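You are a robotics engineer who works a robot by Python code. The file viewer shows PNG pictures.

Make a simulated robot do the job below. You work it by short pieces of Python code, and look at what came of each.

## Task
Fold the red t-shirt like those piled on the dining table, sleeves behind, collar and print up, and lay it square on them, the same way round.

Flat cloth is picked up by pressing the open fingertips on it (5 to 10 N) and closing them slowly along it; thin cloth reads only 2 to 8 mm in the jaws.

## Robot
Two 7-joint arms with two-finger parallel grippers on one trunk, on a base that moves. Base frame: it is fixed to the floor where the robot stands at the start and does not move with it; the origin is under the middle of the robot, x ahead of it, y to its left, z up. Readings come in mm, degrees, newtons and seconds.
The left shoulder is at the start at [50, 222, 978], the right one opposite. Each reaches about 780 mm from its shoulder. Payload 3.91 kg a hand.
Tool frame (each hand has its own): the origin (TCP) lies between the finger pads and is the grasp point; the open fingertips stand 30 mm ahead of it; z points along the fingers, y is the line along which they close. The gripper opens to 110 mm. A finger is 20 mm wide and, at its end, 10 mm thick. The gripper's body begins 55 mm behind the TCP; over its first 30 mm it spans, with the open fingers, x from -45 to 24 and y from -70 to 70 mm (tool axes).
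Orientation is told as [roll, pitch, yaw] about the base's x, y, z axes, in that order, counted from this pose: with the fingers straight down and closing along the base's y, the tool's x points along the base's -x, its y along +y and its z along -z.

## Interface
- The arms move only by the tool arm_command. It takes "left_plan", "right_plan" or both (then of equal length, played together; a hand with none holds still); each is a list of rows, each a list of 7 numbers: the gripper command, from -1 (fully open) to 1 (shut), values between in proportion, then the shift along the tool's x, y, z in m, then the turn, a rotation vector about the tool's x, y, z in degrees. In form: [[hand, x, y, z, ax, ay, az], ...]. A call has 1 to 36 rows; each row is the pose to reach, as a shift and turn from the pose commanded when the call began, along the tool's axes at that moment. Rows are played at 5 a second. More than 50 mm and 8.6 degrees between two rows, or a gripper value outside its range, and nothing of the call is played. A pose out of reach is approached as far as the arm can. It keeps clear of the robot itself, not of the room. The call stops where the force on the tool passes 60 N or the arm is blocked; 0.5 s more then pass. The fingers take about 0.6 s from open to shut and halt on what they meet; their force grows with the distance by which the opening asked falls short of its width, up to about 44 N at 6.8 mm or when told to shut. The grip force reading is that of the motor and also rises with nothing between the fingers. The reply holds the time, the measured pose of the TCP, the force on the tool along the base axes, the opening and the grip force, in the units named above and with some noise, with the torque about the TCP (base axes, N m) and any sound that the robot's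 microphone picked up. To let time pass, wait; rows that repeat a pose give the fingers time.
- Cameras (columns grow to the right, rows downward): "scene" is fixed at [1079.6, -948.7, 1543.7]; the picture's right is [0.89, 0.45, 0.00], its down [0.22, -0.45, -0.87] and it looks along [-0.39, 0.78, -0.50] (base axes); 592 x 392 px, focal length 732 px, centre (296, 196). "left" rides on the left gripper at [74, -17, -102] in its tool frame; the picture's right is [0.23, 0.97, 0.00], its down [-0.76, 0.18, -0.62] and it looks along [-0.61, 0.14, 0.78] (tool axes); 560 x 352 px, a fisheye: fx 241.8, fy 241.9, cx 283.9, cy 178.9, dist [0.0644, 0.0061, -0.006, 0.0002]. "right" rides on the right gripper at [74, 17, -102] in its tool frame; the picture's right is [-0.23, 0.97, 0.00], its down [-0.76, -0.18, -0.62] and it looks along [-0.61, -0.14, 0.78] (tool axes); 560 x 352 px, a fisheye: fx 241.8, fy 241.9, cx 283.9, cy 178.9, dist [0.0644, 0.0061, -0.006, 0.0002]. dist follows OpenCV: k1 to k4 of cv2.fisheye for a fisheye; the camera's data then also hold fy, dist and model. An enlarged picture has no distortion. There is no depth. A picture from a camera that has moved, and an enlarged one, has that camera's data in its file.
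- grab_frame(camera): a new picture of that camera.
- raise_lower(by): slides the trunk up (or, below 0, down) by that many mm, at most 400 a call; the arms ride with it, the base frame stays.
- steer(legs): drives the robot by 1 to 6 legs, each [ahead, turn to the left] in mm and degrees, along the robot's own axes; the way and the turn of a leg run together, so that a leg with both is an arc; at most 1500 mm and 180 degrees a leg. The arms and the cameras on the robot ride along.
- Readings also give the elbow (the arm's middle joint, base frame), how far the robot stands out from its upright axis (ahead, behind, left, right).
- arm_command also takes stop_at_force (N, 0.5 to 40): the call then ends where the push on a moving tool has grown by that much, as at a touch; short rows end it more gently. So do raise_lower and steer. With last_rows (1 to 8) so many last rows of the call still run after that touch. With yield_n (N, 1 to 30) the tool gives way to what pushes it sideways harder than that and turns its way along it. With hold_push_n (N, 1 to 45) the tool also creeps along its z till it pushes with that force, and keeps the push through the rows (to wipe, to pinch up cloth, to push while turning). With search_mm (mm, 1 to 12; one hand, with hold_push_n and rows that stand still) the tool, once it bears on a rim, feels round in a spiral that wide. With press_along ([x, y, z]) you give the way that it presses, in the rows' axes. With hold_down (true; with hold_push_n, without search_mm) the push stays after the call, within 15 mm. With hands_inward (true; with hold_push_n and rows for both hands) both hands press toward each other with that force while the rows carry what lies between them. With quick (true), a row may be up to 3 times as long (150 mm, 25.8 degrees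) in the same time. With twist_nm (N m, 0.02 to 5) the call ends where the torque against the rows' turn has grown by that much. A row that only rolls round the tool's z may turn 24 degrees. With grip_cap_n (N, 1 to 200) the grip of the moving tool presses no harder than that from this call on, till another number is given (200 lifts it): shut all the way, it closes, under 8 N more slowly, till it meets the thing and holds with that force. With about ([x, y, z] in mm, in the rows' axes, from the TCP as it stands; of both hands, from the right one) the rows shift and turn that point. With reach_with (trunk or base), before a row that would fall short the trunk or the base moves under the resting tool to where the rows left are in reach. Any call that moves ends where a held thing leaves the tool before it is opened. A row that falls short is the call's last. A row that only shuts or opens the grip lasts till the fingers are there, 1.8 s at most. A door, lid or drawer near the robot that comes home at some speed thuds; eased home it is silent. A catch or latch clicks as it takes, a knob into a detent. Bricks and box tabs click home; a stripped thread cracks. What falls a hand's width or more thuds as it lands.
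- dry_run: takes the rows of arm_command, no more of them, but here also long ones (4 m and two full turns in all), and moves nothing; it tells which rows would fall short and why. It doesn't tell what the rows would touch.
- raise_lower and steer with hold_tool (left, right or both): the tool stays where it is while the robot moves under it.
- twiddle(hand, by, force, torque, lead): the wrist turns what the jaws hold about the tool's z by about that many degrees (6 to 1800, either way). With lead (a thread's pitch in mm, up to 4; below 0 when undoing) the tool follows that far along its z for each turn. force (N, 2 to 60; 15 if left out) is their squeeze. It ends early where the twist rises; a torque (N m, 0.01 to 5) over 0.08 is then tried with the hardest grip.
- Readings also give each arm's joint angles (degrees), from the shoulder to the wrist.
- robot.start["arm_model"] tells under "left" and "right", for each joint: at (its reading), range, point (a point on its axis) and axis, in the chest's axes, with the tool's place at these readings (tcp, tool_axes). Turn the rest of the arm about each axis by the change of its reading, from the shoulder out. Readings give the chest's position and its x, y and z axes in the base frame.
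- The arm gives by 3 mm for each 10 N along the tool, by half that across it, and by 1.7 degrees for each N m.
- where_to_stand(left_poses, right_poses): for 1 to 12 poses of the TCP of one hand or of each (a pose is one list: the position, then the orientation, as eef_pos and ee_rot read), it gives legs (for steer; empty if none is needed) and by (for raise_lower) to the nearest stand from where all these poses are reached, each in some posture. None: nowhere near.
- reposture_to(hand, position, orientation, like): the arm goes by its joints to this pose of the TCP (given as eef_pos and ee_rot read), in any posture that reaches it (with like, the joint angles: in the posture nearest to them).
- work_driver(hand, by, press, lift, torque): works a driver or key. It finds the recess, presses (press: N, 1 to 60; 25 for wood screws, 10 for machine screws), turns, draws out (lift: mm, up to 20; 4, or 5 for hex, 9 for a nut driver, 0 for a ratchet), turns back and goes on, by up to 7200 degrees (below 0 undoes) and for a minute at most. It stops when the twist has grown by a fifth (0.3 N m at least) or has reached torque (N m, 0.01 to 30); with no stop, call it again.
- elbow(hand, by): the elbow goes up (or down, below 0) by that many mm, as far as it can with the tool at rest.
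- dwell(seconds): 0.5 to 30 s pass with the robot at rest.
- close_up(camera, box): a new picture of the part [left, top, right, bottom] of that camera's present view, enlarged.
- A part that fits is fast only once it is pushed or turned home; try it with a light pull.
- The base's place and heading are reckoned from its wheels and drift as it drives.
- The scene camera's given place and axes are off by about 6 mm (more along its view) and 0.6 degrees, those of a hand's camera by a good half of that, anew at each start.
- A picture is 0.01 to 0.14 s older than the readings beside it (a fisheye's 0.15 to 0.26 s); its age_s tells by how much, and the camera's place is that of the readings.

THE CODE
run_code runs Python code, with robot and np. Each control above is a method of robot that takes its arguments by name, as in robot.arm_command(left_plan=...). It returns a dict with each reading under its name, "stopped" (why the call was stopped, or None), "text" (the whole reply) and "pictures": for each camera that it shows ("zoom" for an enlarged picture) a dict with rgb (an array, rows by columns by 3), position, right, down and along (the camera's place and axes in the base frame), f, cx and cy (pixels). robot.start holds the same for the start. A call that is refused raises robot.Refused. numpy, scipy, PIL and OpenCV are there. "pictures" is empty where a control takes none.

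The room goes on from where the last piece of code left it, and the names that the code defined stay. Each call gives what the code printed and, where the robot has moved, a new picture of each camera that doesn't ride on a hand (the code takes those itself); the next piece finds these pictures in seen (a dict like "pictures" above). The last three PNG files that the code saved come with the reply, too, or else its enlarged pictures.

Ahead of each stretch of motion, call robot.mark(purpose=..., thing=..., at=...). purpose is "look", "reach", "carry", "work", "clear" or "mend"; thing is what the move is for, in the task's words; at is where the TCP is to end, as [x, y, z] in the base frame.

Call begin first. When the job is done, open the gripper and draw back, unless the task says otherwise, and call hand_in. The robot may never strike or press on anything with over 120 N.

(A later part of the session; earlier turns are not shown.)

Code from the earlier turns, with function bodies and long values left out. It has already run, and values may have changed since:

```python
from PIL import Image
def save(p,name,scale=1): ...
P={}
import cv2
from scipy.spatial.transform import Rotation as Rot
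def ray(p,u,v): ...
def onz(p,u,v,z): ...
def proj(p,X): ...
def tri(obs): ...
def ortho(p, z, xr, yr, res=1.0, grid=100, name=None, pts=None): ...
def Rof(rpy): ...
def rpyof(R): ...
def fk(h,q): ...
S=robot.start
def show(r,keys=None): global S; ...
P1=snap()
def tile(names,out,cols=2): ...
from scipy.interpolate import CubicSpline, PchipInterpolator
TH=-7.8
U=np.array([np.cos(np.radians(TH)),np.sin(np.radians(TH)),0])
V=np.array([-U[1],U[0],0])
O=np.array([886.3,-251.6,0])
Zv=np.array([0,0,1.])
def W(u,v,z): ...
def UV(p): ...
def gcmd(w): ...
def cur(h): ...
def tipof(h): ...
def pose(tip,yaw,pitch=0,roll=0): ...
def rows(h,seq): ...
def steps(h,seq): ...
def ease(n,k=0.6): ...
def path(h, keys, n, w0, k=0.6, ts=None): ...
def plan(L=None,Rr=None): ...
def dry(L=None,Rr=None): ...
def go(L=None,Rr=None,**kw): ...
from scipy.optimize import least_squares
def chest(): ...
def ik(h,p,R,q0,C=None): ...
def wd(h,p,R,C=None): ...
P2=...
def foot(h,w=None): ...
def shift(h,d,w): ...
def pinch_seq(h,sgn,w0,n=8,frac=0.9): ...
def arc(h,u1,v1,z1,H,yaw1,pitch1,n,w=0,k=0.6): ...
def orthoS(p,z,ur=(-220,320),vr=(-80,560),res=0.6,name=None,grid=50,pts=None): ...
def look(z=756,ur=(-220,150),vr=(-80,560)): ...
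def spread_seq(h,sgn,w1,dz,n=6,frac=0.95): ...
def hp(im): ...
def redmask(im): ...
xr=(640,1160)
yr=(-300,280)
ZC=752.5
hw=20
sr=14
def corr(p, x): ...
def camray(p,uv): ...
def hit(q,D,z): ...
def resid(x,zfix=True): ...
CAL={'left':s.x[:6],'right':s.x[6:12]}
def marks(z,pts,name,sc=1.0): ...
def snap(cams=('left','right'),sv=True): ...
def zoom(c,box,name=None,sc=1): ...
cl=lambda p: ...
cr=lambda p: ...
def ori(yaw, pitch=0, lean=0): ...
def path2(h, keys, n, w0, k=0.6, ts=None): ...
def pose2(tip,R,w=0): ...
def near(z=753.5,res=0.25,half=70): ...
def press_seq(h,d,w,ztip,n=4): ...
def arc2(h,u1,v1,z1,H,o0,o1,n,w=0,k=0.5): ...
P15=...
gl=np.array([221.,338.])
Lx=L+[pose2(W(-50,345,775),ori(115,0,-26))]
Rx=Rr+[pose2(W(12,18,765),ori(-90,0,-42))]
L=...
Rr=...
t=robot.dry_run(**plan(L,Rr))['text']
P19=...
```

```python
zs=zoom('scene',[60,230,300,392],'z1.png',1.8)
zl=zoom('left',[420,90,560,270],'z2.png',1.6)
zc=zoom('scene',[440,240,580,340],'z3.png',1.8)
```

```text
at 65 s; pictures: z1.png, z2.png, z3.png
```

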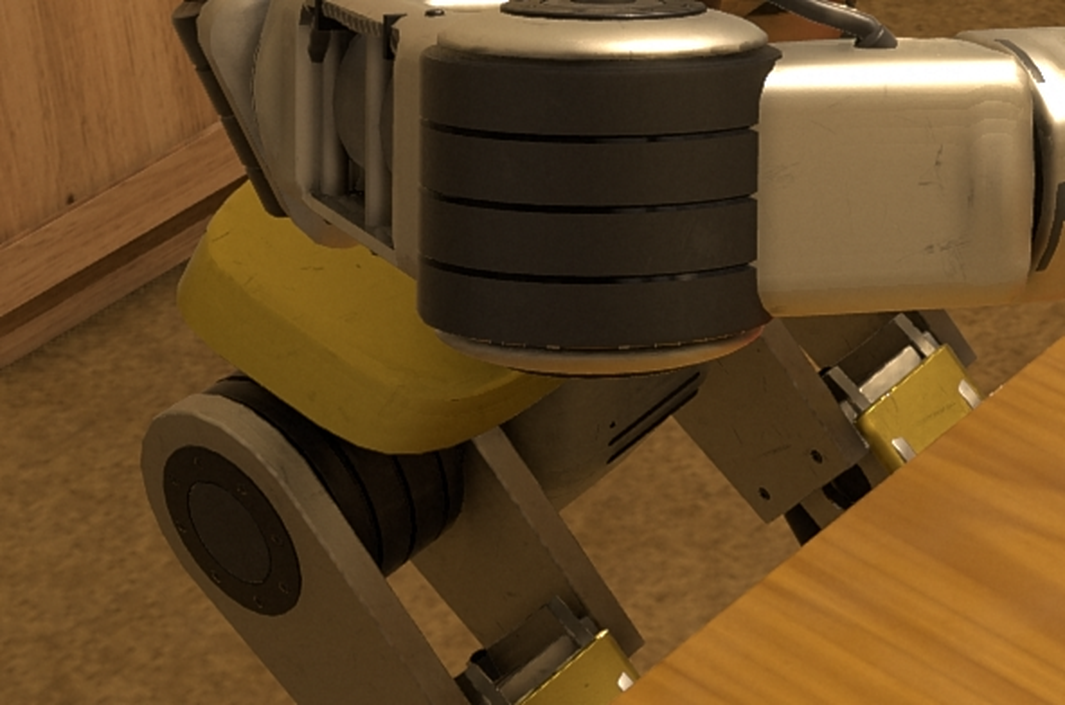

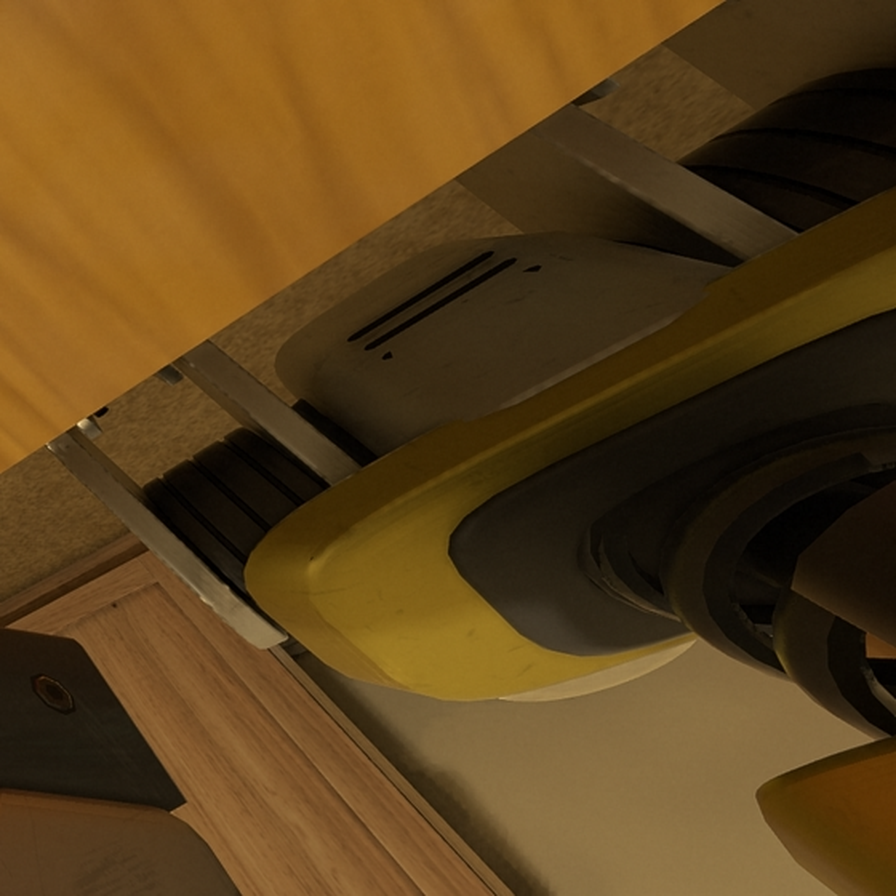

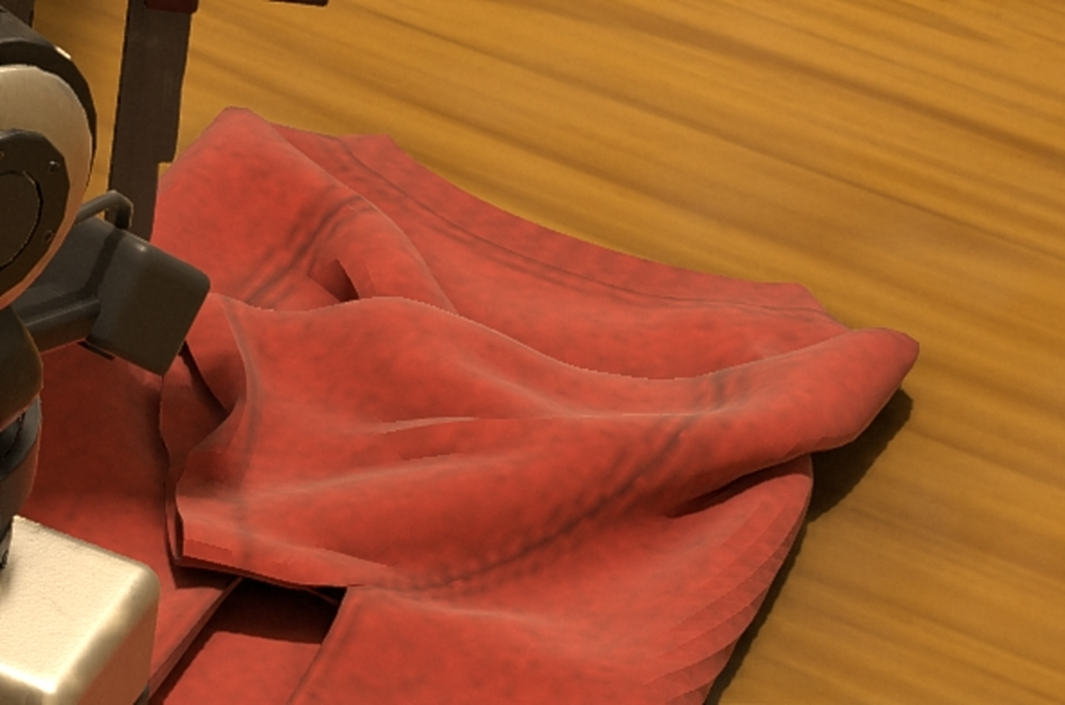

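```python
ref=cl(P1['left']);Ro=ortho(ref,ZC,xr,yr,1.0,grid=0)
sc0=P['scene'];So=ortho(sc0,742,xr,yr,1.0,grid=0)
Ha,Hb=hp(So),hp(Ro);Ma=cv2.erode(redmask(So).astype(np.uint8),np.ones((7,7)));Mb=cv2.erode(redmask(Ro).astype(np.uint8),np.ones((7,7)))
obs=[]
for r0 in range(40,480,14):
  for c0 in range(40,540,14):
    if Ma[r0-hw:r0+hw,c0-hw:c0+hw].min()==0 or Mb[r0-hw-4:r0+hw+4,c0-hw-4:c0+hw+4].min()==0: continue
    res=cv2.matchTemplate(Hb[r0-hw-sr:r0+hw+sr,c0-hw-sr:c0+hw+sr],Ha[r0-hw:r0+hw,c0-hw:c0+hw],cv2.TM_CCOEFF_NORMED)
    _,mx,_,(x,y)=cv2.minMaxLoc(res)
    if mx>0.45: obs.append((proj(sc0,[xr[1]-r0,yr[1]-c0,742]),[xr[1]-(r0+y-sr),yr[1]-(c0+x-sr),ZC]))
uv=np.array([o[0] for o in obs]);X=np.array([o[1] for o in obs]);print(len(obs))
s=least_squares(lambda x:np.r_[(proj(corr(sc0,x),X)-uv).ravel()/np.sqrt(len(X))*6,x[:2]/5,x[2]/9,x[3:]/0.5],np.zeros(6),loss='soft_l1')
print(np.round(s.x,2),np.abs(proj(corr(sc0,s.x),X)-uv).mean());CAL['scene']=s.x
zs2=corr(zs,s.x);zc2=corr(zc,s.x)
def loc(X): c,Rc=chest();q=Rc.T@(X-c);return np.round([q[0],q[1],X[2]])
for nm,a,b in [('ventR',(612,445),(490,254)),('ventL',(702,372),(350,338)),('thighRin',(642,645),(545,125)),('thighLin',(868,455),(197,352)),('thighLout',(975,360),(62,440))]:
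    X,e=tri([(zs2,a[0]/1.8,a[1]/1.8),(zl,b[0]/1.6,b[1]/1.6)]);print(nm,loc(X),np.round(e[0],1))
for nm,a in [('plate FR corner',(400,452)),('plate RR',(180,300)),('hipR',(232,527))]:
    o,d=ray(zs2,a[0]/1.8,a[1]/1.8);print(nm,[loc(o+d*(z-o[2])/d[2]) for z in(680,700,720,740,760,780)])
o,d=ray(zl,245/1.6,575/1.6);print('plate FL',[loc(o+d*(z-o[2])/d[2]) for z in(700,720,740,760,780)])
for nm,a,b in [('far corner',(918,348),(73,139)),('far collar tip',(803,285),(106,167)),('seam top',(712,378),(107,134)),('sleeve bottom corner',(180,560),(255,19.5)),('sleeve top corner',(215,295),(240,152))]:
    X,e=tri([(zc2,a[0]/1.8,a[1]/1.8),(P19['left'],*b)]);print(nm,np.round(UV(X)),np.round(e[0],1))
X,e=tri([(zc2,232/1.8,107/1.8),(P15['left'],0,0)]) if 0 else (None,None)
for z in(753,760,770): print('near corner',np.round(UV(onz(zc2,232/1.8,107/1.8,z))),'near tip',np.round(UV(onz(zc2,388/1.8,135/1.8,z))))
```

```text
427
[0.23 1.81 8.39 0.37 0.05 0.2 ] 0.17033028726365654
ventR [-44. -24. 630.] 0.6
ventL [-42.  35. 631.] 1.9
thighRin [  3. -71. 600.] 19.0
thighLin [  8.  78. 602.] 17.5
thighLout [ 11. 157. 605.] 15.6
plate FR corner [array([ -69., -120.,  680.]), array([ -50., -135.,  700.]), array([ -31., -151.,  720.]), array([ -12., -166.,  740.]), array([   7., -182.,  760.]), array([  26., -197.,  780.])]
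plate RR [array([-221., -105.,  680.]), array([-198., -121.,  700.]), array([-176., -136.,  720.]), array([-153., -152.,  740.]), array([-131., -168.,  760.]), array([-108., -184.,  780.])]
hipR [array([ -90., -191.,  680.]), array([ -70., -205.,  700.]), array([ -51., -219.,  720.]), array([ -31., -233.,  740.]), array([ -12., -247.,  760.]), array([   8., -260.,  780.])]
plate FL [array([-67., 146., 700.]), array([-30., 144., 720.]), array([  7., 142., 740.]), array([ 44., 140., 760.]), array([ 81., 138., 780.])]
far corner [ 89. 457. 767.] 0.7
far collar tip [ 52. 491. 750.] 0.3
seam top [ 49. 430. 761.] 3.6
sleeve bottom corner [-30. 276. 767.] 0.4
sleeve top corner [-69. 379. 765.] 5.2
near corner [-100.  481.  753.] near tip [-60. 492. 753.]
near corner [-97. 471. 760.] near tip [-57. 481. 760.]
near corner [-92. 456. 770.] near tip [-53. 467. 770.]
at 65 s; pictures: none, as the robot has not moved
```

```python
def crop(p,box,name,sc=4):
    im=Image.fromarray(np.asarray(p['rgb']).astype(np.uint8)).crop(box);im=im.resize((im.width*sc,im.height*sc),Image.BICUBIC);im.save(name)
def vplane(p,v0,ur,zr,res,name):
    q=dict(p);M=np.array([Zv,U,V]);q['position']=M@(np.array(p['position'])-O)
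    for k in('right','down','along'): q[k]=M@np.array(p[k])
    return ortho(q,v0,zr,ur,res,50,name)
for i,(nm,p) in enumerate([('1R',cr(P1['right'])),('1L',cl(P1['left'])),('0L',cl(P['left'])),('2R',cr(P2['right']))]):
    vplane(p,-370,(-250,400),(650,1100),1.1,'abcd'[i]+'.png');print(nm,np.round(UV(p['position'])))
tile(['a.png','b.png','c.png','d.png'],'t1.png')
crop(P1['right'],(0,90,190,352),'z1.png',4)
```

```text
1R [-219.  -26. 1127.]
1L [-264.  283. 1191.]
0L [-702.  295. 1191.]
2R [-243.   58.  894.]
at 65 s; pictures: d.png, t1.png, z1.png
```

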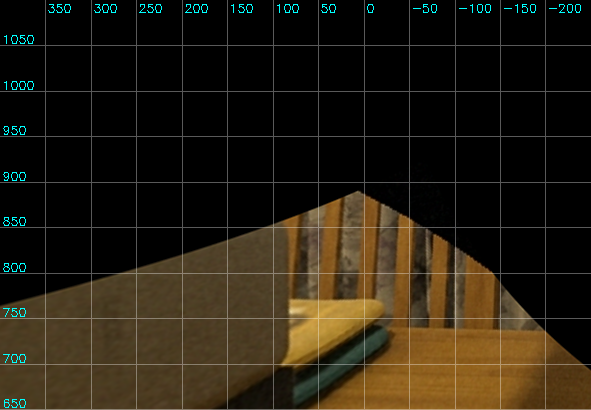

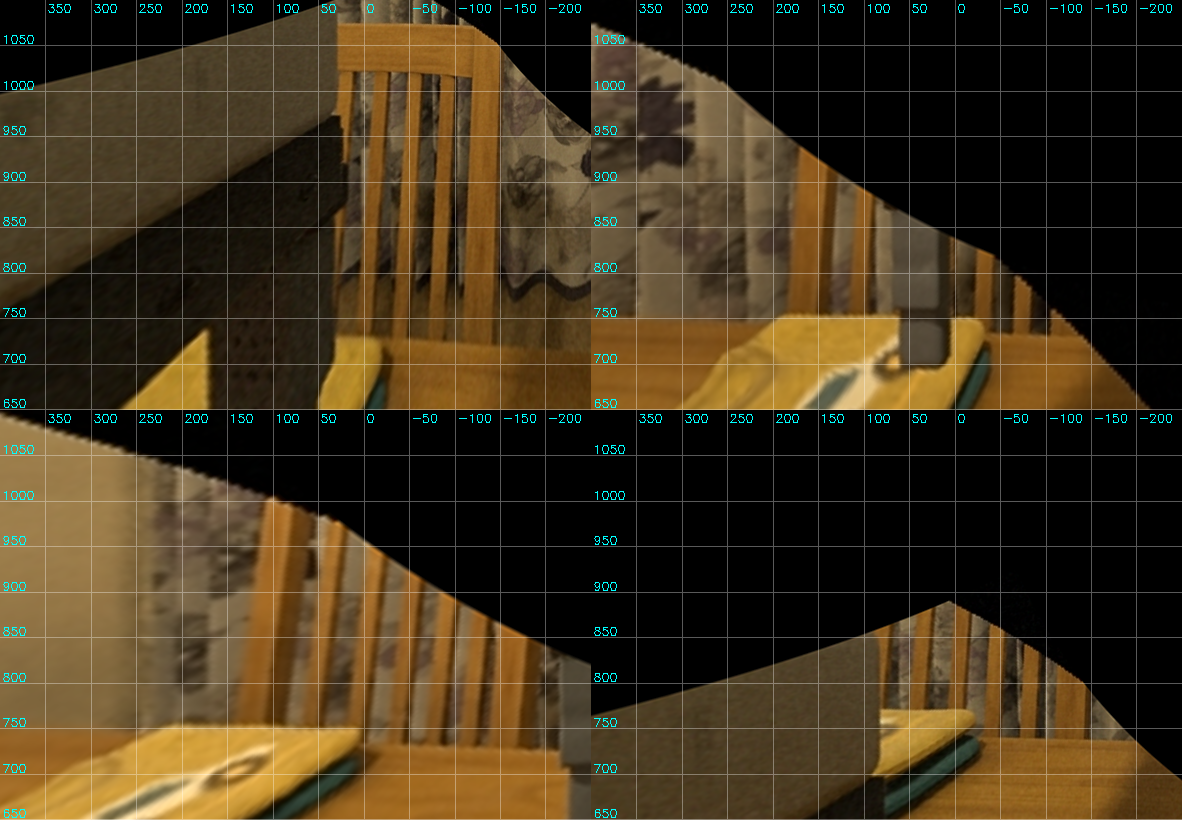

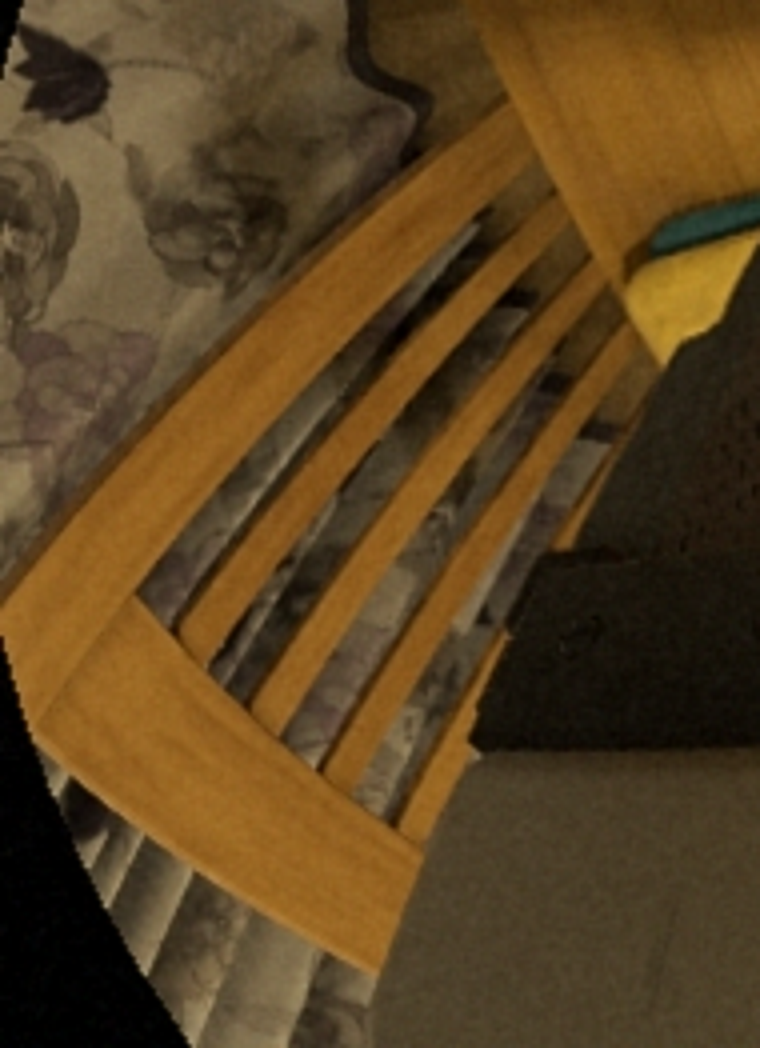

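```python
def ori3(yaw,lu=0,lv=0):
    # lu>0: wrist toward +u, lv>0: wrist toward +v; the lean that keeps both fingers level is applied first
    Rz=Rof([0,0,TH+yaw]);Ru=Rot.from_rotvec(V*np.radians(lu)).as_matrix();Rv=Rot.from_rotvec(-U*np.radians(lv)).as_matrix()
    return Rv@Ru@Rz if abs(np.cos(np.radians(yaw)))>0.707 else Ru@Rv@Rz
def stand(u,v,hd,z=978): return (W(u,v,z),Rot.from_euler('z',TH+hd,degrees=True).as_matrix())
def segd(a,b,c,d):
    t=np.linspace(0,1,15)[:,None];A=a+(b-a)*t;B=c+(d-c)*t
    return np.linalg.norm(A[:,None]-B[None],axis=2).min()
def check(seq,q=None):
    q=q or {h:np.array(S[h+'_joint angles'],float) for h in('left','right')};prev={h:None for h in q}
    for nm,C,l,r in seq:
        out=nm+':';G={}
        for h,(tip,R) in(('left',l),('right',r)):
            p=np.array(tip)-30*R[:,2]
            p0,R0_,_=fk(h,q[h]);p0=C[0]+C[1]@p0;R0_=C[1]@R0_
            rv=Rot.from_matrix(R@R0_.T).as_rotvec()
            for t in np.linspace(0,1,5)[1:]:
                qq,e,el=ik(h,p0+(p-p0)*t,Rot.from_rotvec(rv*t).as_matrix()@R0_,q[h],C);q[h]=qq
            G[h]=(el,p-190*R[:,2],p,p+R@np.array([74,0,-102.]))
            out+=f' | {h[0]} err {e:.0f} d {wd(h,p,R,C):.0f} q {np.round(qq).astype(int).tolist()} el {np.round(UV(el)).astype(int).tolist()}'
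        a,b=G['left'],G['right']
        out+=f' | arms {min(segd(a[0],a[1],b[0],b[1]),segd(a[0],a[1],b[1],b[2]),segd(a[1],a[2],b[0],b[1])):.0f}'
        print(out)
    return q
c,Rc=chest();C0=(c,Rc);print(UV(c))
C1=stand(-436,151,-30);C1b=stand(-436,151,-30,1080)
seq=[('hem',C0,(W(53,27,756),ori3(180,-5)),(W(-74,27,756),ori3(-180,-25))),
('mid',C0,(W(53,240,860),ori3(180,0,0)),(W(-74,240,860),ori3(-180,-18,-15))),
('end',C0,(W(53,455,778),ori3(180,0,20)),(W(-74,455,778),ori3(-180,-12,-37))),
('B',C0,(W(62,268,762),ori3(180,0,0)),(W(-80,268,762),ori3(-180,-25,0))),
('lift',C0,(W(62,200,1010),ori3(200,-25,0)),(W(-72,152,1010),ori3(-160,-35,0))),
('turn',C1,(W(40,-20,1020),ori3(235,-35,10)),(W(-40,-135,1020),ori3(-125,-35,-5))),
('far',C1,(W(200,-157,990),ori3(270,-55,18)),(W(200,-299,990),ori3(-90,-55,8))),
('half',C1,(W(80,-157,900),ori3(270,-45,15)),(W(80,-299,900),ori3(-90,-45,0))),
('down',C1,(W(-35,-157,802),ori3(270,-35,15)),(W(-35,-299,802),ori3(-90,-40,0)))]
check(seq);
```

```text
[-435.76006664  151.26005527  978.4       ]
hem: | l err 0 d 537 q [103, -14, -114, 55, -68, 74, 66] el [-103, 274, 1036] | r err 0 d 248 q [115, 34, -121, 138, -114, 69, 106] el [-163, -234, 1079] | arms 177
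mid: | l err 0 d 462 q [118, 24, -113, 84, -63, 83, 55] el [-125, 466, 1105] | r err 0 d 370 q [116, 7, -96, 110, -87, 68, 105] el [-126, -99, 1109] | arms 181
end: | l err 0 d 460 q [109, 62, -115, 85, -61, 75, 18] el [-219, 620, 1021] | r err 0 d 484 q [97, -21, -101, 77, -102, 44, 109] el [-119, 42, 1005] | arms 223
B: | l err 0 d 452 q [109, 27, -118, 87, -71, 73, 55] el [-114, 483, 1060] | r err 0 d 406 q [114, -15, -109, 100, -95, 71, 114] el [-128, 12, 1086] | arms 191
lift: | l err 0 d 451 q [137, 20, -109, 87, -69, 81, 84] el [-175, 449, 1182] | r err 0 d 365 q [136, 15, -88, 111, -78, 90, 75] el [-193, -137, 1190] | arms 153
turn: | l err 0 d 421 q [146, 20, -117, 96, -75, 76, 149] el [-94, 306, 1209] | r err 0 d 414 q [118, 35, -84, 98, -80, 77, -18] el [-387, -312, 1102] | arms 180
far: | l err 0 d 529 q [111, 7, -100, 59, -120, 68, 171] el [-32, 192, 1082] | r err 0 d 579 q [103, 4, -86, 27, -91, 48, -92] el [-254, -214, 1046] | arms 173
half: | l err 0 d 474 q [80, 1, -62, 80, -153, 101, 171] el [-31, 162, 936] | r err 0 d 493 q [99, 35, -90, 73, -92, 53, -78] el [-361, -325, 1019] | arms 194
down: | l err 16 d 437 q [59, -7, -56, 91, -163, 111, 171] el [-84, 143, 839] | r err 0 d 402 q [94, 55, -96, 101, -103, 48, -68] el [-458, -361, 988] | arms 195
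at 65 s; pictures: none, as the robot has not moved
```

```python
def oriP(yaw,side=0,fwd=0):
    # side: lean about the closing axis (wrist away from the camera side >0); fwd: then lean along the closing axis (wrist toward tool +y >0)
    R=Rof([0,0,TH+yaw]);y=R[:,1];x=R[:,0]
    return Rot.from_rotvec(x*np.radians(fwd)).as_matrix()@Rot.from_rotvec(y*np.radians(side)).as_matrix()@R
print(np.round(UV(O-220*oriP(0,20,0)[:,2])),np.round(UV(O-220*oriP(0,0,20)[:,2])),np.round(UV(O-220*oriP(-180,20,0)[:,2])),np.round(UV(O-220*oriP(-180,0,20)[:,2])))
def camgap(l,r):
    a=l[0]-30*l[1][:,2]+l[1]@np.array([82,-15,-112.]);b=r[0]-30*r[1][:,2]+r[1]@np.array([82,15,-112.]);return int(np.linalg.norm(a-b))
for hd in(-15,-22):
    C1=stand(-436,151,hd)
    seq=[('hem',C0,(W(55,27,756),oriP(0,5)),(W(-76,27,756),oriP(-180,35))),
    ('mid',C0,(W(55,240,860),oriP(0,10,0)),(W(-76,240,860),oriP(-180,25,15))),
    ('end',C0,(W(55,455,778),oriP(0,5,20)),(W(-76,455,778),oriP(-180,15,37))),
    ('B',C0,(W(64,268,762),oriP(0,18,0)),(W(-82,268,762),oriP(-180,25,0))),
    ('lift',C0,(W(62,200,1010),oriP(20,20,20)),(W(-72,152,1010),oriP(-160,22,-20))),
    ('turn',C1,(W(40,-20,1020),oriP(55,25,40)),(W(-40,-135,1020),oriP(-125,18,-45))),
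    ('far',C1,(W(200,-155,990),oriP(90,30,60)),(W(200,-301,990),oriP(-90,10,-68))),
    ('half',C1,(W(80,-155,900),oriP(90,30,50)),(W(80,-301,900),oriP(-90,10,-55))),
    ('down',C1,(W(-35,-155,802),oriP(90,28,40)),(W(-35,-301,802),oriP(-90,10,-45)))]
    check(seq);print([camgap(s[2],s[3]) for s in seq])
```

```text
[ 75.   0. 207.] [  0.  75. 207.] [-75.   0. 207.] [ -0. -75. 207.]
hem: | l err 0 d 569 q [94, -18, -102, 36, -73, 88, -125] el [-106, 252, 994] | r err 3 d 219 q [106, 35, -116, 143, -129, 81, 113] el [-151, -236, 1039] | arms 213
mid: | l err 0 d 499 q [107, 21, -98, 71, -67, 99, -128] el [-102, 452, 1057] | r err 0 d 352 q [109, 6, -90, 114, -100, 78, 113] el [-112, -94, 1076] | arms 208
end: | l err 0 d 480 q [95, 59, -97, 78, -66, 86, -161] el [-202, 612, 992] | r err 0 d 478 q [89, -20, -95, 79, -114, 52, 112] el [-117, 40, 974] | arms 221
B: | l err 0 d 521 q [96, 21, -103, 63, -68, 96, -137] el [-91, 448, 1003] | r err 0 d 405 q [104, -12, -103, 101, -103, 81, 113] el [-111, -1, 1044] | arms 195
lift: | l err 0 d 543 q [114, 19, -88, 53, -49, 104, -117] el [-113, 442, 1096] | r err 0 d 408 q [127, 7, -80, 100, -79, 108, 67] el [-158, -96, 1160] | arms 234
turn: | l err 0 d 435 q [122, 27, -95, 92, -70, 53, -51] el [-74, 407, 1121] | r err 0 d 311 q [120, 53, -81, 124, -100, 88, -7] el [-344, -339, 1077] | arms 277
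far: | l err 0 d 550 q [114, -10, -113, 48, -107, 40, -13] el [-89, 215, 1088] | r err 0 d 524 q [92, 44, -73, 61, -83, 40, -101] el [-278, -323, 991] | arms 269
half: | l err 0 d 480 q [116, -7, -114, 78, -118, 49, 18] el [-87, 232, 1101] | r err 0 d 438 q [88, 66, -78, 91, -88, 44, -86] el [-381, -368, 977] | arms 268
down: | l err 0 d 440 q [111, -13, -114, 91, -122, 57, 38] el [-93, 200, 1075] | r err 0 d 368 q [80, 84, -84, 110, -89, 41, -85] el [-474, -373, 972] | arms 265
[77, 73, 147, 97, 91, 92, 92, 91, 85]
hem: | l err 0 d 569 q [94, -18, -102, 36, -73, 88, -125] el [-106, 252, 994] | r err 3 d 219 q [106, 35, -116, 143, -129, 81, 113] el [-151, -236, 1039] | arms 213
mid: | l err 0 d 499 q [107, 21, -98, 71, -67, 99, -128] el [-102, 452, 1057] | r err 0 d 352 q [109, 6, -90, 114, -100, 78, 113] el [-112, -94, 1076] | arms 208
end: | l err 0 d 480 q [95, 59, -97, 78, -66, 86, -161] el [-202, 612, 992] | r err 0 d 478 q [89, -20, -95, 79, -114, 52, 112] el [-117, 40, 974] | arms 221
B: | l err 0 d 521 q [96, 21, -103, 63, -68, 96, -137] el [-91, 448, 1003] | r err 0 d 405 q [104, -12, -103, 101, -103, 81, 113] el [-111, -1, 1044] | arms 195
lift: | l err 0 d 543 q [114, 19, -88, 53, -49, 104, -117] el [-113, 442, 1096] | r err 0 d 408 q [127, 7, -80, 100, -79, 108, 67] el [-158, -96, 1160] | arms 234
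turn: | l err 0 d 410 q [123, 37, -95, 99, -74, 56, -46] el [-50, 409, 1113] | r err 0 d 334 q [118, 45, -82, 118, -101, 84, -8] el [-365, -329, 1088] | arms 277
far: | l err 0 d 524 q [114, 2, -110, 61, -117, 46, -6] el [-53, 230, 1093] | r err 0 d 549 q [91, 30, -69, 49, -82, 42, -109] el [-275, -297, 991] | arms 269
half: | l err 0 d 455 q [113, 4, -110, 86, -124, 57, 19] el [-49, 235, 1089] | r err 0 d 462 q [86, 54, -75, 84, -88, 46, -89] el [-380, -357, 970] | arms 268
down: | l err 0 d 418 q [106, -4, -110, 97, -127, 66, 38] el [-56, 196, 1055] | r err 0 d 390 q [78, 72, -80, 105, -90, 44, -85] el [-475, -371, 959] | arms 265
[77, 73, 147, 97, 91, 92, 92, 91, 85]
at 65 s; pictures: none, as the robot has not moved
```

```python
gl=np.array([54.,29.]);gr=np.array([-72.,29.])
RL=oriP(18,3);RR=oriP(-162,25)
print(camgap((W(*gl,756),RL),(W(*gr,756),RR)))
L=path2('left',[(W(-10,190,835),oriP(68,0),26),(W(50,45,800),oriP(26,2),28),(W(*gl,768),RL,28)],15,22,0.3,[0,0.45,0.85,1])
Rr=path2('right',[(W(-55,31,812),oriP(-128,12),26),(W(-71,29,790),oriP(-157,23),28),(W(*gr,768),RR,28)],15,22,0.3,[0,0.45,0.85,1])
Lx=L+[pose2(W(*gl,756),RL),pose2(W(55,130,860),oriP(14,6,5)),pose2(W(55,240,880),oriP(10,8,10)),pose2(W(55,460,778),oriP(5,5,20))]
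Rx=Rr+[pose2(W(*gr,758),RR),pose2(W(-74,130,860),oriP(-166,25,5)),pose2(W(-74,240,880),oriP(-170,22,15)),pose2(W(-74,460,778),oriP(-175,12,37))]
t=robot.dry_run(**plan(Lx,Rx))['text'];print(t,steps('left',L),steps('right',Rr),[camgap((a[0]+30*a[1][:,2],a[1]),(b[0]+30*b[1][:,2],b[1])) for a,b in zip(Lx,Rx)])
```

```text
52
every row is in reach (np.float64(36.5), np.float64(9.1)) (np.float64(8.8), np.float64(6.8)) [132, 119, 106, 92, 77, 62, 47, 29, 11, 16, 31, 41, 46, 50, 52, 53, 45, 62, 134]
at 65 s; pictures: scene
```

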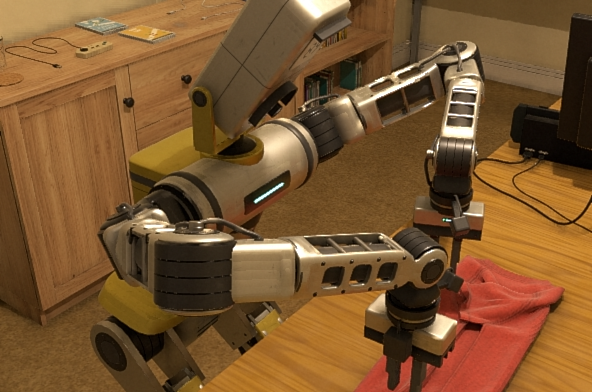

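```python
def handboxes(h,w):
    s=-1 if h=='left' else 1
    return [((-10,10),(-w/2-14,w/2+14),(-55,30)),((-46,26),(-71,71),(-122,-55)),((-44,44),(-44,44),(-235,-122)),
            ((58,108),(s*16-26,s*16+26),(-138,-86)),((30,92),(s*12-16,s*12+16),(-165,-115))]
def boxpts(b,st=14):
    g=[np.linspace(a,c,max(2,int((c-a)/st)+1)) for a,c in b];G=np.stack(np.meshgrid(*g,indexing='ij'),-1).reshape(-1,3)
    lo=np.array([x[0] for x in b]);hi=np.array([x[1] for x in b]);return G[((G==lo)|(G==hi)).any(1)]
def hgap(l,r):
    (pl,Rl,wl),(pr,Rr_,wr)=l,r;m=1e9
    for (pa,Ra,ba),(pb,Rb,bb) in(((pl,Rl,handboxes('left',wl)),(pr,Rr_,handboxes('right',wr))),((pr,Rr_,handboxes('right',wr)),(pl,Rl,handboxes('left',wl)))):
        Q=(np.vstack([boxpts(b) for b in ba])@Ra.T+pa-pb)@Rb
        for b in bb:
            lo=np.array([x[0] for x in b]);hi=np.array([x[1] for x in b]);m=min(m,np.linalg.norm(np.maximum(0,np.maximum(lo-Q,Q-hi)),axis=1).min())
    return int(m)
def lowest(h,s):
    p,R,w=s;return int((np.vstack([boxpts(b,200) for b in handboxes(h,w)[1:]])@R.T+p)[:,2].min())
def gaps(L,Rr): return [hgap(a,b) for a,b in zip(L,Rr)]
gl=np.array([54.,23.]);gr=np.array([-72.,28.])
for yl in(35,45,55):
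  for tr in(22,26): print(yl,tr,hgap(pose2(W(*gl,756),oriP(yl,3),28),pose2(W(*gr,758),oriP(-180,tr),28)),int(wd('left',*pose2(W(*gl,756),oriP(yl,3))[:2])),int(wd('right',*pose2(W(*gr,758),oriP(-180,tr))[:2])))
RL=oriP(48,3);RR=oriP(-180,26)
L=path2('left',[(W(35,235,835),oriP(92,0),26),(W(68,80,815),oriP(65,2),28),(W(*gl,768),RL,28)],15,22,0.3,[0,0.4,0.75,1])
Rr=path2('right',[(W(-66,28,812),oriP(-131,14),26),(W(-76,28,796),oriP(-163,24),28),(W(*gr,770),RR,28)],15,22,0.3,[0,0.42,0.76,1])
Lx=L+[pose2(W(*gl,756),RL),pose2(W(55,130,860),oriP(46,6,3)),pose2(W(55,240,880),oriP(42,10,6)),pose2(W(55,350,860),oriP(34,14,10)),pose2(W(55,460,778),oriP(25,14,15))]
Rx=Rr+[pose2(W(*gr,758),RR),pose2(W(-74,130,860),oriP(-180,28,3)),pose2(W(-74,240,880),oriP(-180,28,12)),pose2(W(-74,350,860),oriP(-180,24,24)),pose2(W(-74,460,778),oriP(-180,16,37))]
t=robot.dry_run(**plan(Lx,Rx))['text'];print(t,steps('left',L),steps('right',Rr),gaps(Lx,Rx))
```

```text
35 22 0 558 259
35 26 5 558 247
45 22 12 556 259
45 26 20 556 247
55 22 9 554 259
55 26 15 554 247
every row is in reach (np.float64(40.1), np.float64(6.4)) (np.float64(10.2), np.float64(8.1)) [77, 70, 68, 66, 64, 59, 48, 35, 26, 27, 32, 33, 32, 28, 23, 23, 11, 9, 16, 42]
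at 65 s; pictures: scene
```

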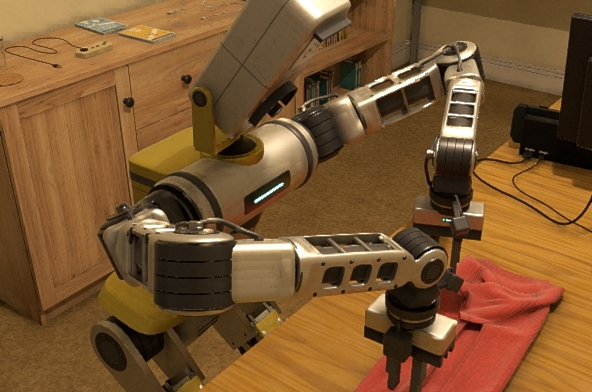

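```python
robot.mark(purpose='reach',thing='hem corners of the red t-shirt',at=list(map(float,L[-1][0])))
go(L,Rr);P20=near(756)
```

```text
t 68.1 stopped None base [473.6, -41.2, -9.7] chest [475.0, -42.5, 978.6] out [560.0, 290.0, 290.0, 430.0]
  left [944.0, -235.5, 796.2] [0.5, 3.2, 40.4] F [-1.3, 0.3, 1.6] gap 27.4 0.0 elb [820.0, 25.0, 1007.0] q [96.7, -15.8, -103.1, 42.7, -71.4, 84.3, -73.6]
  right [806.5, -211.7, 797.0] [-0.2, 26.0, 171.7] F [-0.9, -1.5, 3.0] gap 28.1 0.1 elb [687.0, -444.0, 1118.0] q [124.6, 31.2, -126.5, 138.4, -110.4, 63.0, 108.9]
  tip uv left [ 53.7  22.7 766.2]
  tip uv right [-71.3  28.7 770. ]
["left joints allow a turn about the tool's z of: [100.0, -250.0]", "right joints allow a turn about the tool's z of: [70.0, -290.0]"]
at 68 s; pictures: scene, left.png, right.png, t1.png
```

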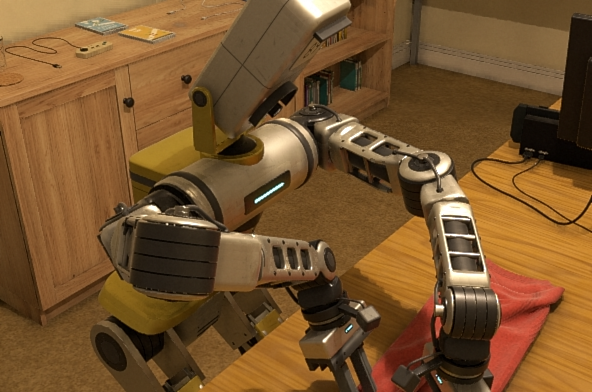

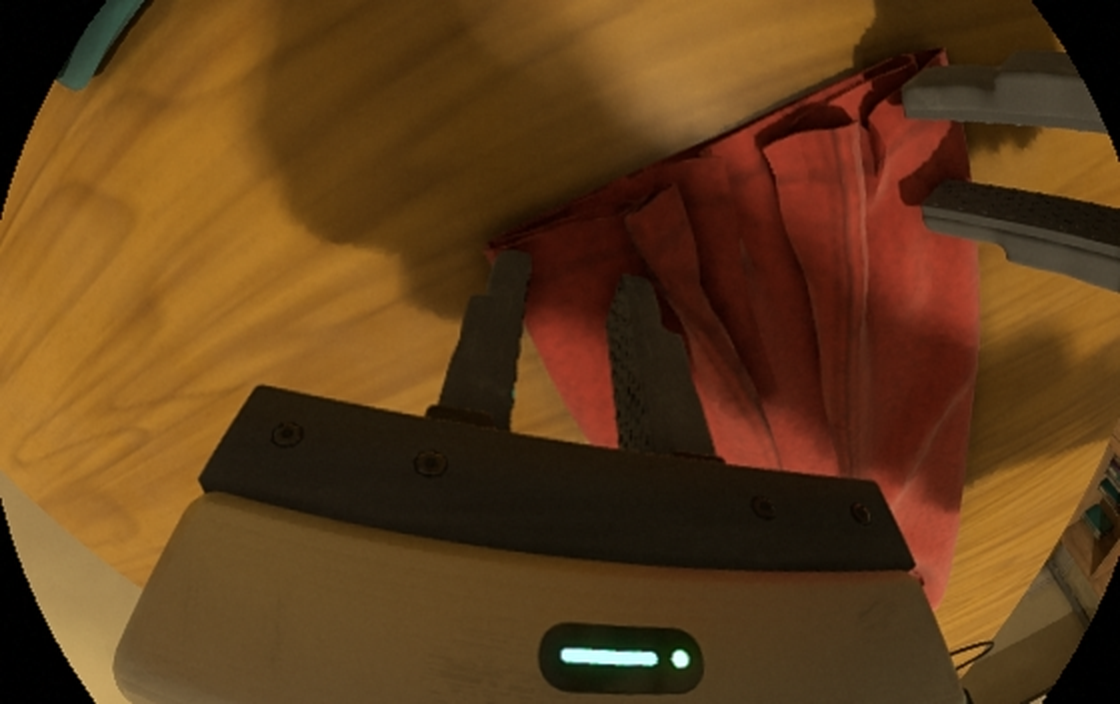

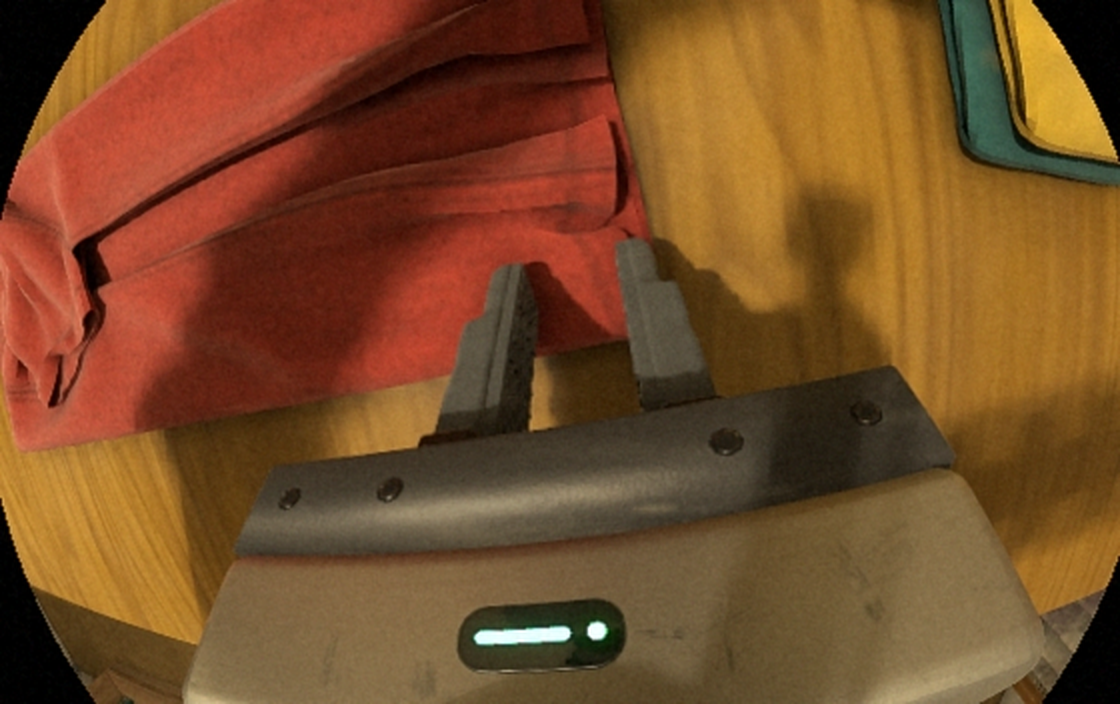

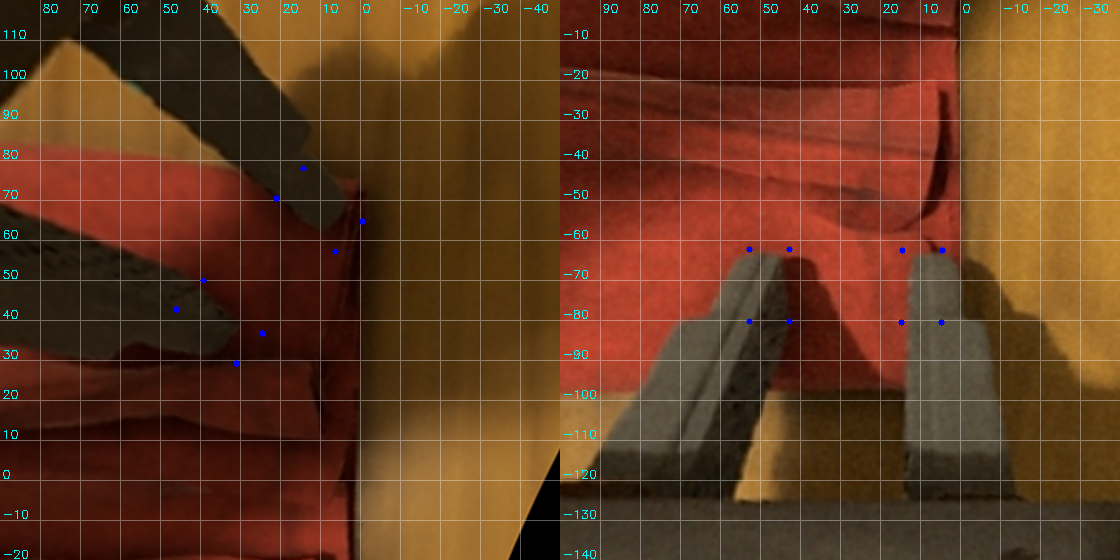

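```python
robot.mark(purpose='work',thing='pinch the hem corners of the red t-shirt',at=list(map(float,W(54,24,785))))
r=go(press_seq('left',-1*U+2*V,28,753),press_seq('right',-1*V-1*U,28,757),hold_push_n=9)
r=go(pinch_seq('left',1,28,5,1.0),pinch_seq('right',-1,28,5,1.0),hold_push_n=9)
P21=snap()
tile(['left.png','right.png'],'t2.png',1)
zoom('left',[220,80,350,190],'a.png');zoom('right',[220,80,350,190],'b.png');tile(['a.png','b.png'],'t1.png')
Image.open('t2.png').save('t2.png')
```

```text
t 69.2 stopped None base [473.6, -41.2, -9.7] chest [474.4, -42.3, 978.7] out [560.0, 290.0, 290.0, 430.0]
  left [943.1, -234.0, 784.3] [0.1, 3.2, 40.0] F [-0.9, -0.6, 11.0] gap 27.4 0.1 elb [822.0, 29.0, 1001.0] q [95.6, -15.1, -103.7, 44.3, -72.2, 82.6, -73.3]
  right [804.4, -212.3, 785.2] [-0.3, 26.1, 171.8] F [-0.8, 0.8, 3.9] gap 28.1 0.0 elb [693.0, -444.0, 1110.0] q [122.4, 30.9, -127.5, 138.7, -113.8, 63.2, 110.7]
  tip uv left [ 52.7  23.9 754.3]
  tip uv right [-73.3  27.9 758.3]
["left joints allow a turn about the tool's z of: [100.0, -250.0]", "right joints allow a turn about the tool's z of: [70.0, -290.0]"]
t 70.7 stopped None base [473.6, -41.2, -9.7] chest [474.4, -42.4, 978.7] out [540.0, 290.0, 290.0, 420.0]
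  left [935.0, -224.6, 784.4] [0.1, 2.9, 40.2] F [2.5, -1.0, 7.2] gap 4.0 6.3 elb [830.0, 45.0, 1007.0] q [96.6, -11.7, -103.9, 51.5, -72.6, 81.4, -69.6]
  right [807.0, -200.5, 784.8] [0.1, 26.4, 172.0] F [-1.1, -2.2, 9.9] gap 2.6 6.8 elb [703.0, -431.0, 1109.0] q [121.3, 27.9, -125.8, 137.4, -113.1, 64.2, 112.3]
  tip uv left [ 43.5  32.3 754.4]
  tip uv right [-72.2  39.8 757.9]
["left joints allow a turn about the tool's z of: [100.0, -250.0]", "right joints allow a turn about the tool's z of: [70.0, -300.0]"]
at 71 s; pictures: scene, b.png, t1.png, t2.png
```

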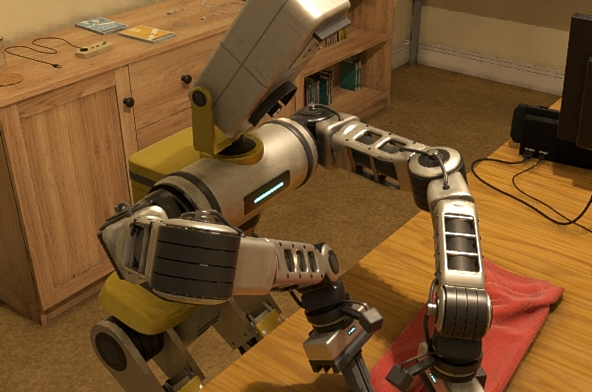

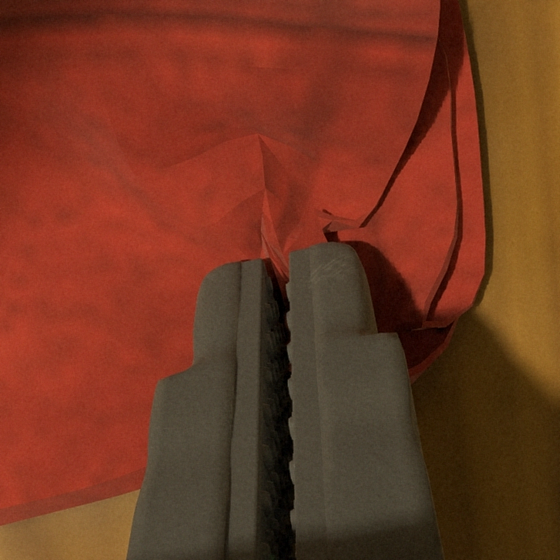

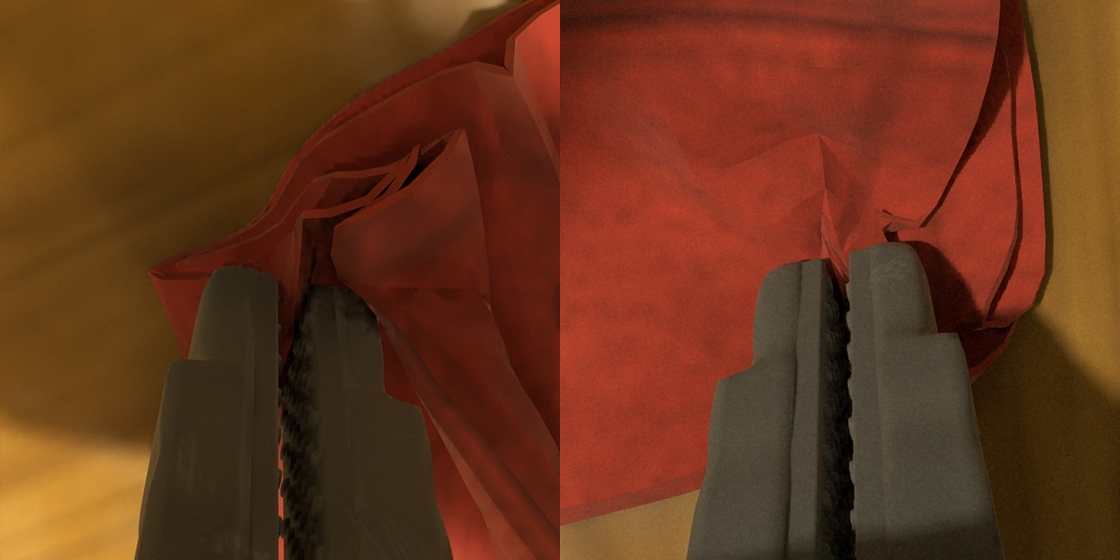

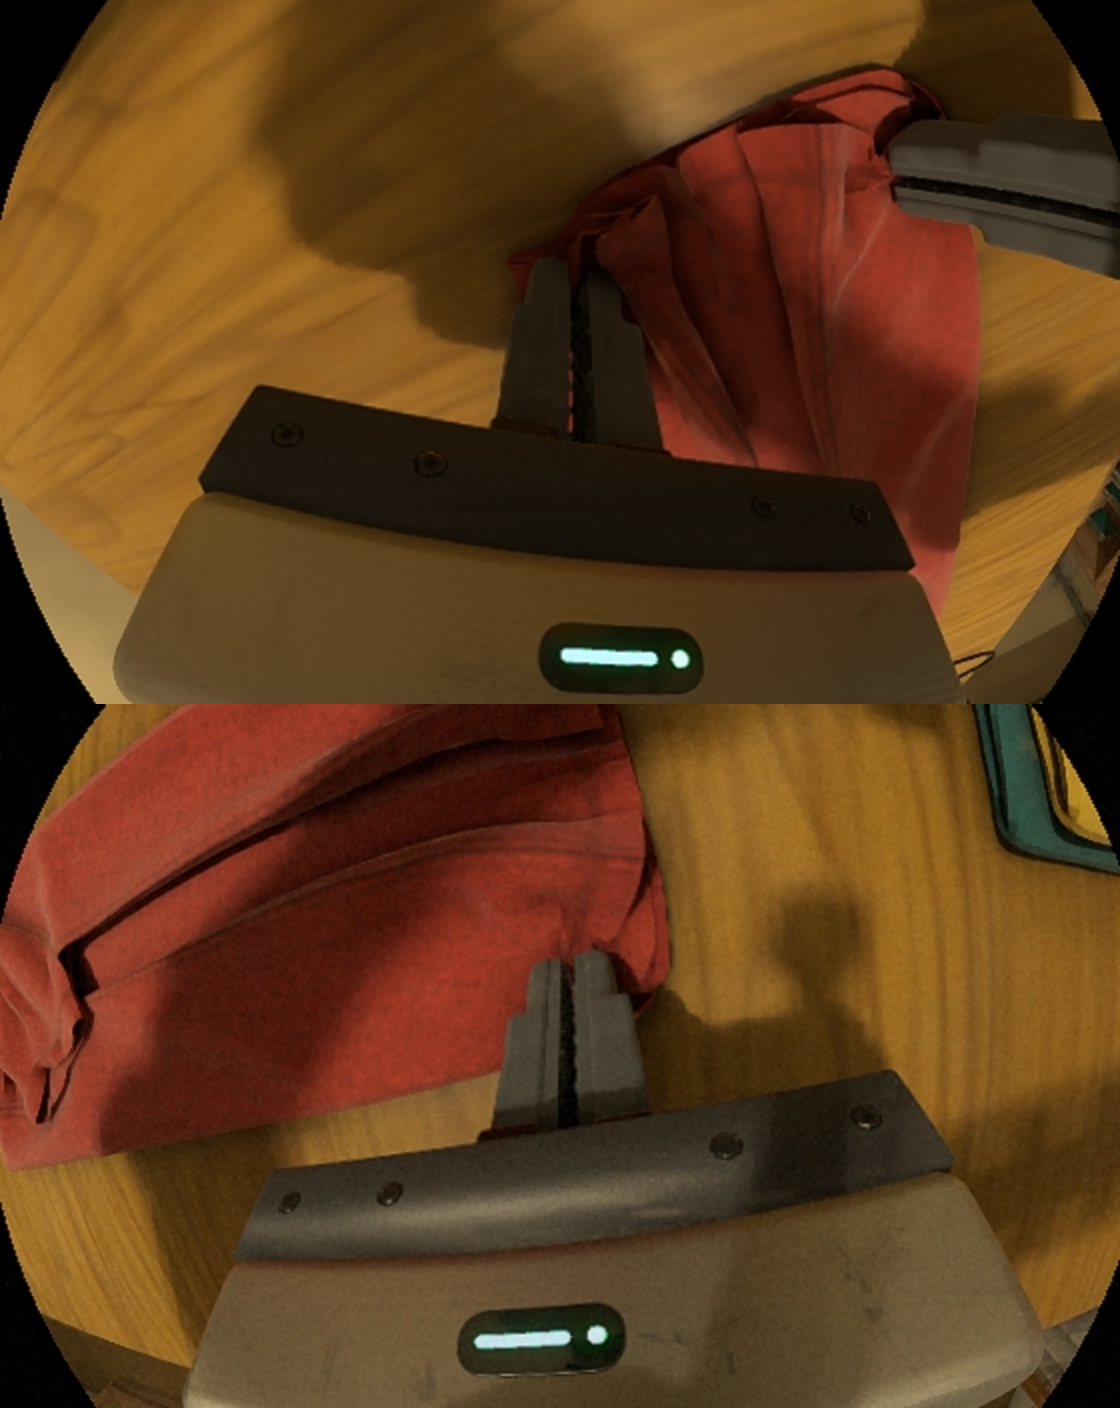

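```python
def arc3(h,u1,v1,z1,H,okeys,n,w=0,k=0.4):
    a=UV(tipof(h));seq=[];ok=np.array(okeys,float);f=PchipInterpolator(np.linspace(0,1,len(ok)),ok)
    for t in ease(n,k):
        th=np.pi*t;s=0.75*(1-np.cos(th))/2+0.25*t
        u=a[0]+(u1-a[0])*min(1,3*t);v=a[1]+(v1-a[1])*s;z=a[2]+(z1-a[2])*s+H*np.sin(th)
        seq.append(pose2(W(u,v,z),oriP(*f(min(t,1))),w))
    return seq
L=arc3('left',50,425,800,100,[(48,3,0),(48,9,0),(46,17,2),(42,20,6),(36,20,12)],17)
Rr=arc3('right',-74,418,800,100,[(-180,26,0),(-180,32,0),(-180,33,6),(-180,28,20),(-180,20,33)],17)
Lx=L+[pose2(W(50,465,778),oriP(32,18,16))];Rx=Rr+[pose2(W(-74,458,778),oriP(-180,16,38))]
t=robot.dry_run(**plan(Lx,Rx))['text'];print(t,steps('left',L),steps('right',Rr),hgap(cur('left')+(4,),cur('right')+(3,)),gaps(Lx,Rx))
print([int(wd('left',p,R)) for p,R,w in Lx],[int(wd('right',p,R)) for p,R,w in Rx],lowest('right',Rx[-1]))
```

```text
every row is in reach (np.float64(41.4), np.float64(2.7)) (np.float64(38.0), np.float64(4.7)) 13 [18, 25, 28, 31, 33, 35, 37, 39, 38, 35, 29, 31, 34, 36, 38, 41, 44, 46]
[540, 537, 532, 525, 517, 509, 500, 492, 487, 483, 482, 481, 481, 482, 482, 483, 483, 489] [249, 249, 251, 260, 275, 295, 318, 343, 368, 390, 408, 423, 434, 442, 446, 449, 450, 478] 788
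at 71 s; pictures: scene
```

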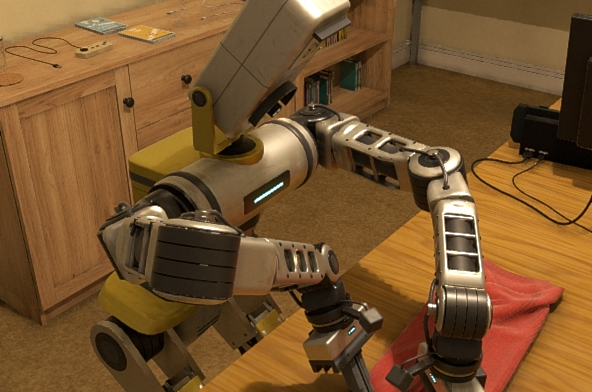

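```python
robot.mark(purpose='work',thing='fold the red t-shirt in half',at=list(map(float,L[-1][0])))
go(L,Rr);P22=snap(sv=True)
orthoS(P22['left'],762,(-160,140),(160,560),0.7,name='a.png',grid=20,pts=foot('left'))
orthoS(P22['right'],762,(-160,140),(160,560),0.7,name='b.png',grid=20,pts=foot('right'))
tile(['left.png','right.png'],'t2.png',1);tile(['a.png','b.png'],'t1.png')
sc=zoom('scene',[360,230,592,392],'z3.png',1.8)
```

```text
t 74.6 stopped None base [473.6, -41.2, -9.7] chest [474.9, -42.5, 979.0] out [560.0, 290.0, 510.0, 290.0]
  left [1000.3, 173.6, 823.0] [-12.6, 19.8, 23.8] F [-1.9, -3.4, 2.7] gap 4.0 5.6 elb [783.0, 366.1, 989.0] q [93.4, 54.5, -91.7, 75.9, -65.0, 92.3, -122.7]
  right [856.7, 159.3, 821.2] [-34.8, 16.5, 161.2] F [0.0, 2.0, 1.7] gap 2.3 6.3 elb [766.0, -202.0, 1064.0] q [109.0, -18.3, -105.8, 88.3, -105.6, 45.5, 124.7]
  tip uv left [ 50.2 426.  795.5]
  tip uv right [-75.  418.6 797.6]
["left joints allow a turn about the tool's z of: [50.0, -310.0]", "right joints allow a turn about the tool's z of: [70.0, -130.0]"]
at 76 s; pictures: scene, t2.png, t1.png, z3.png
```

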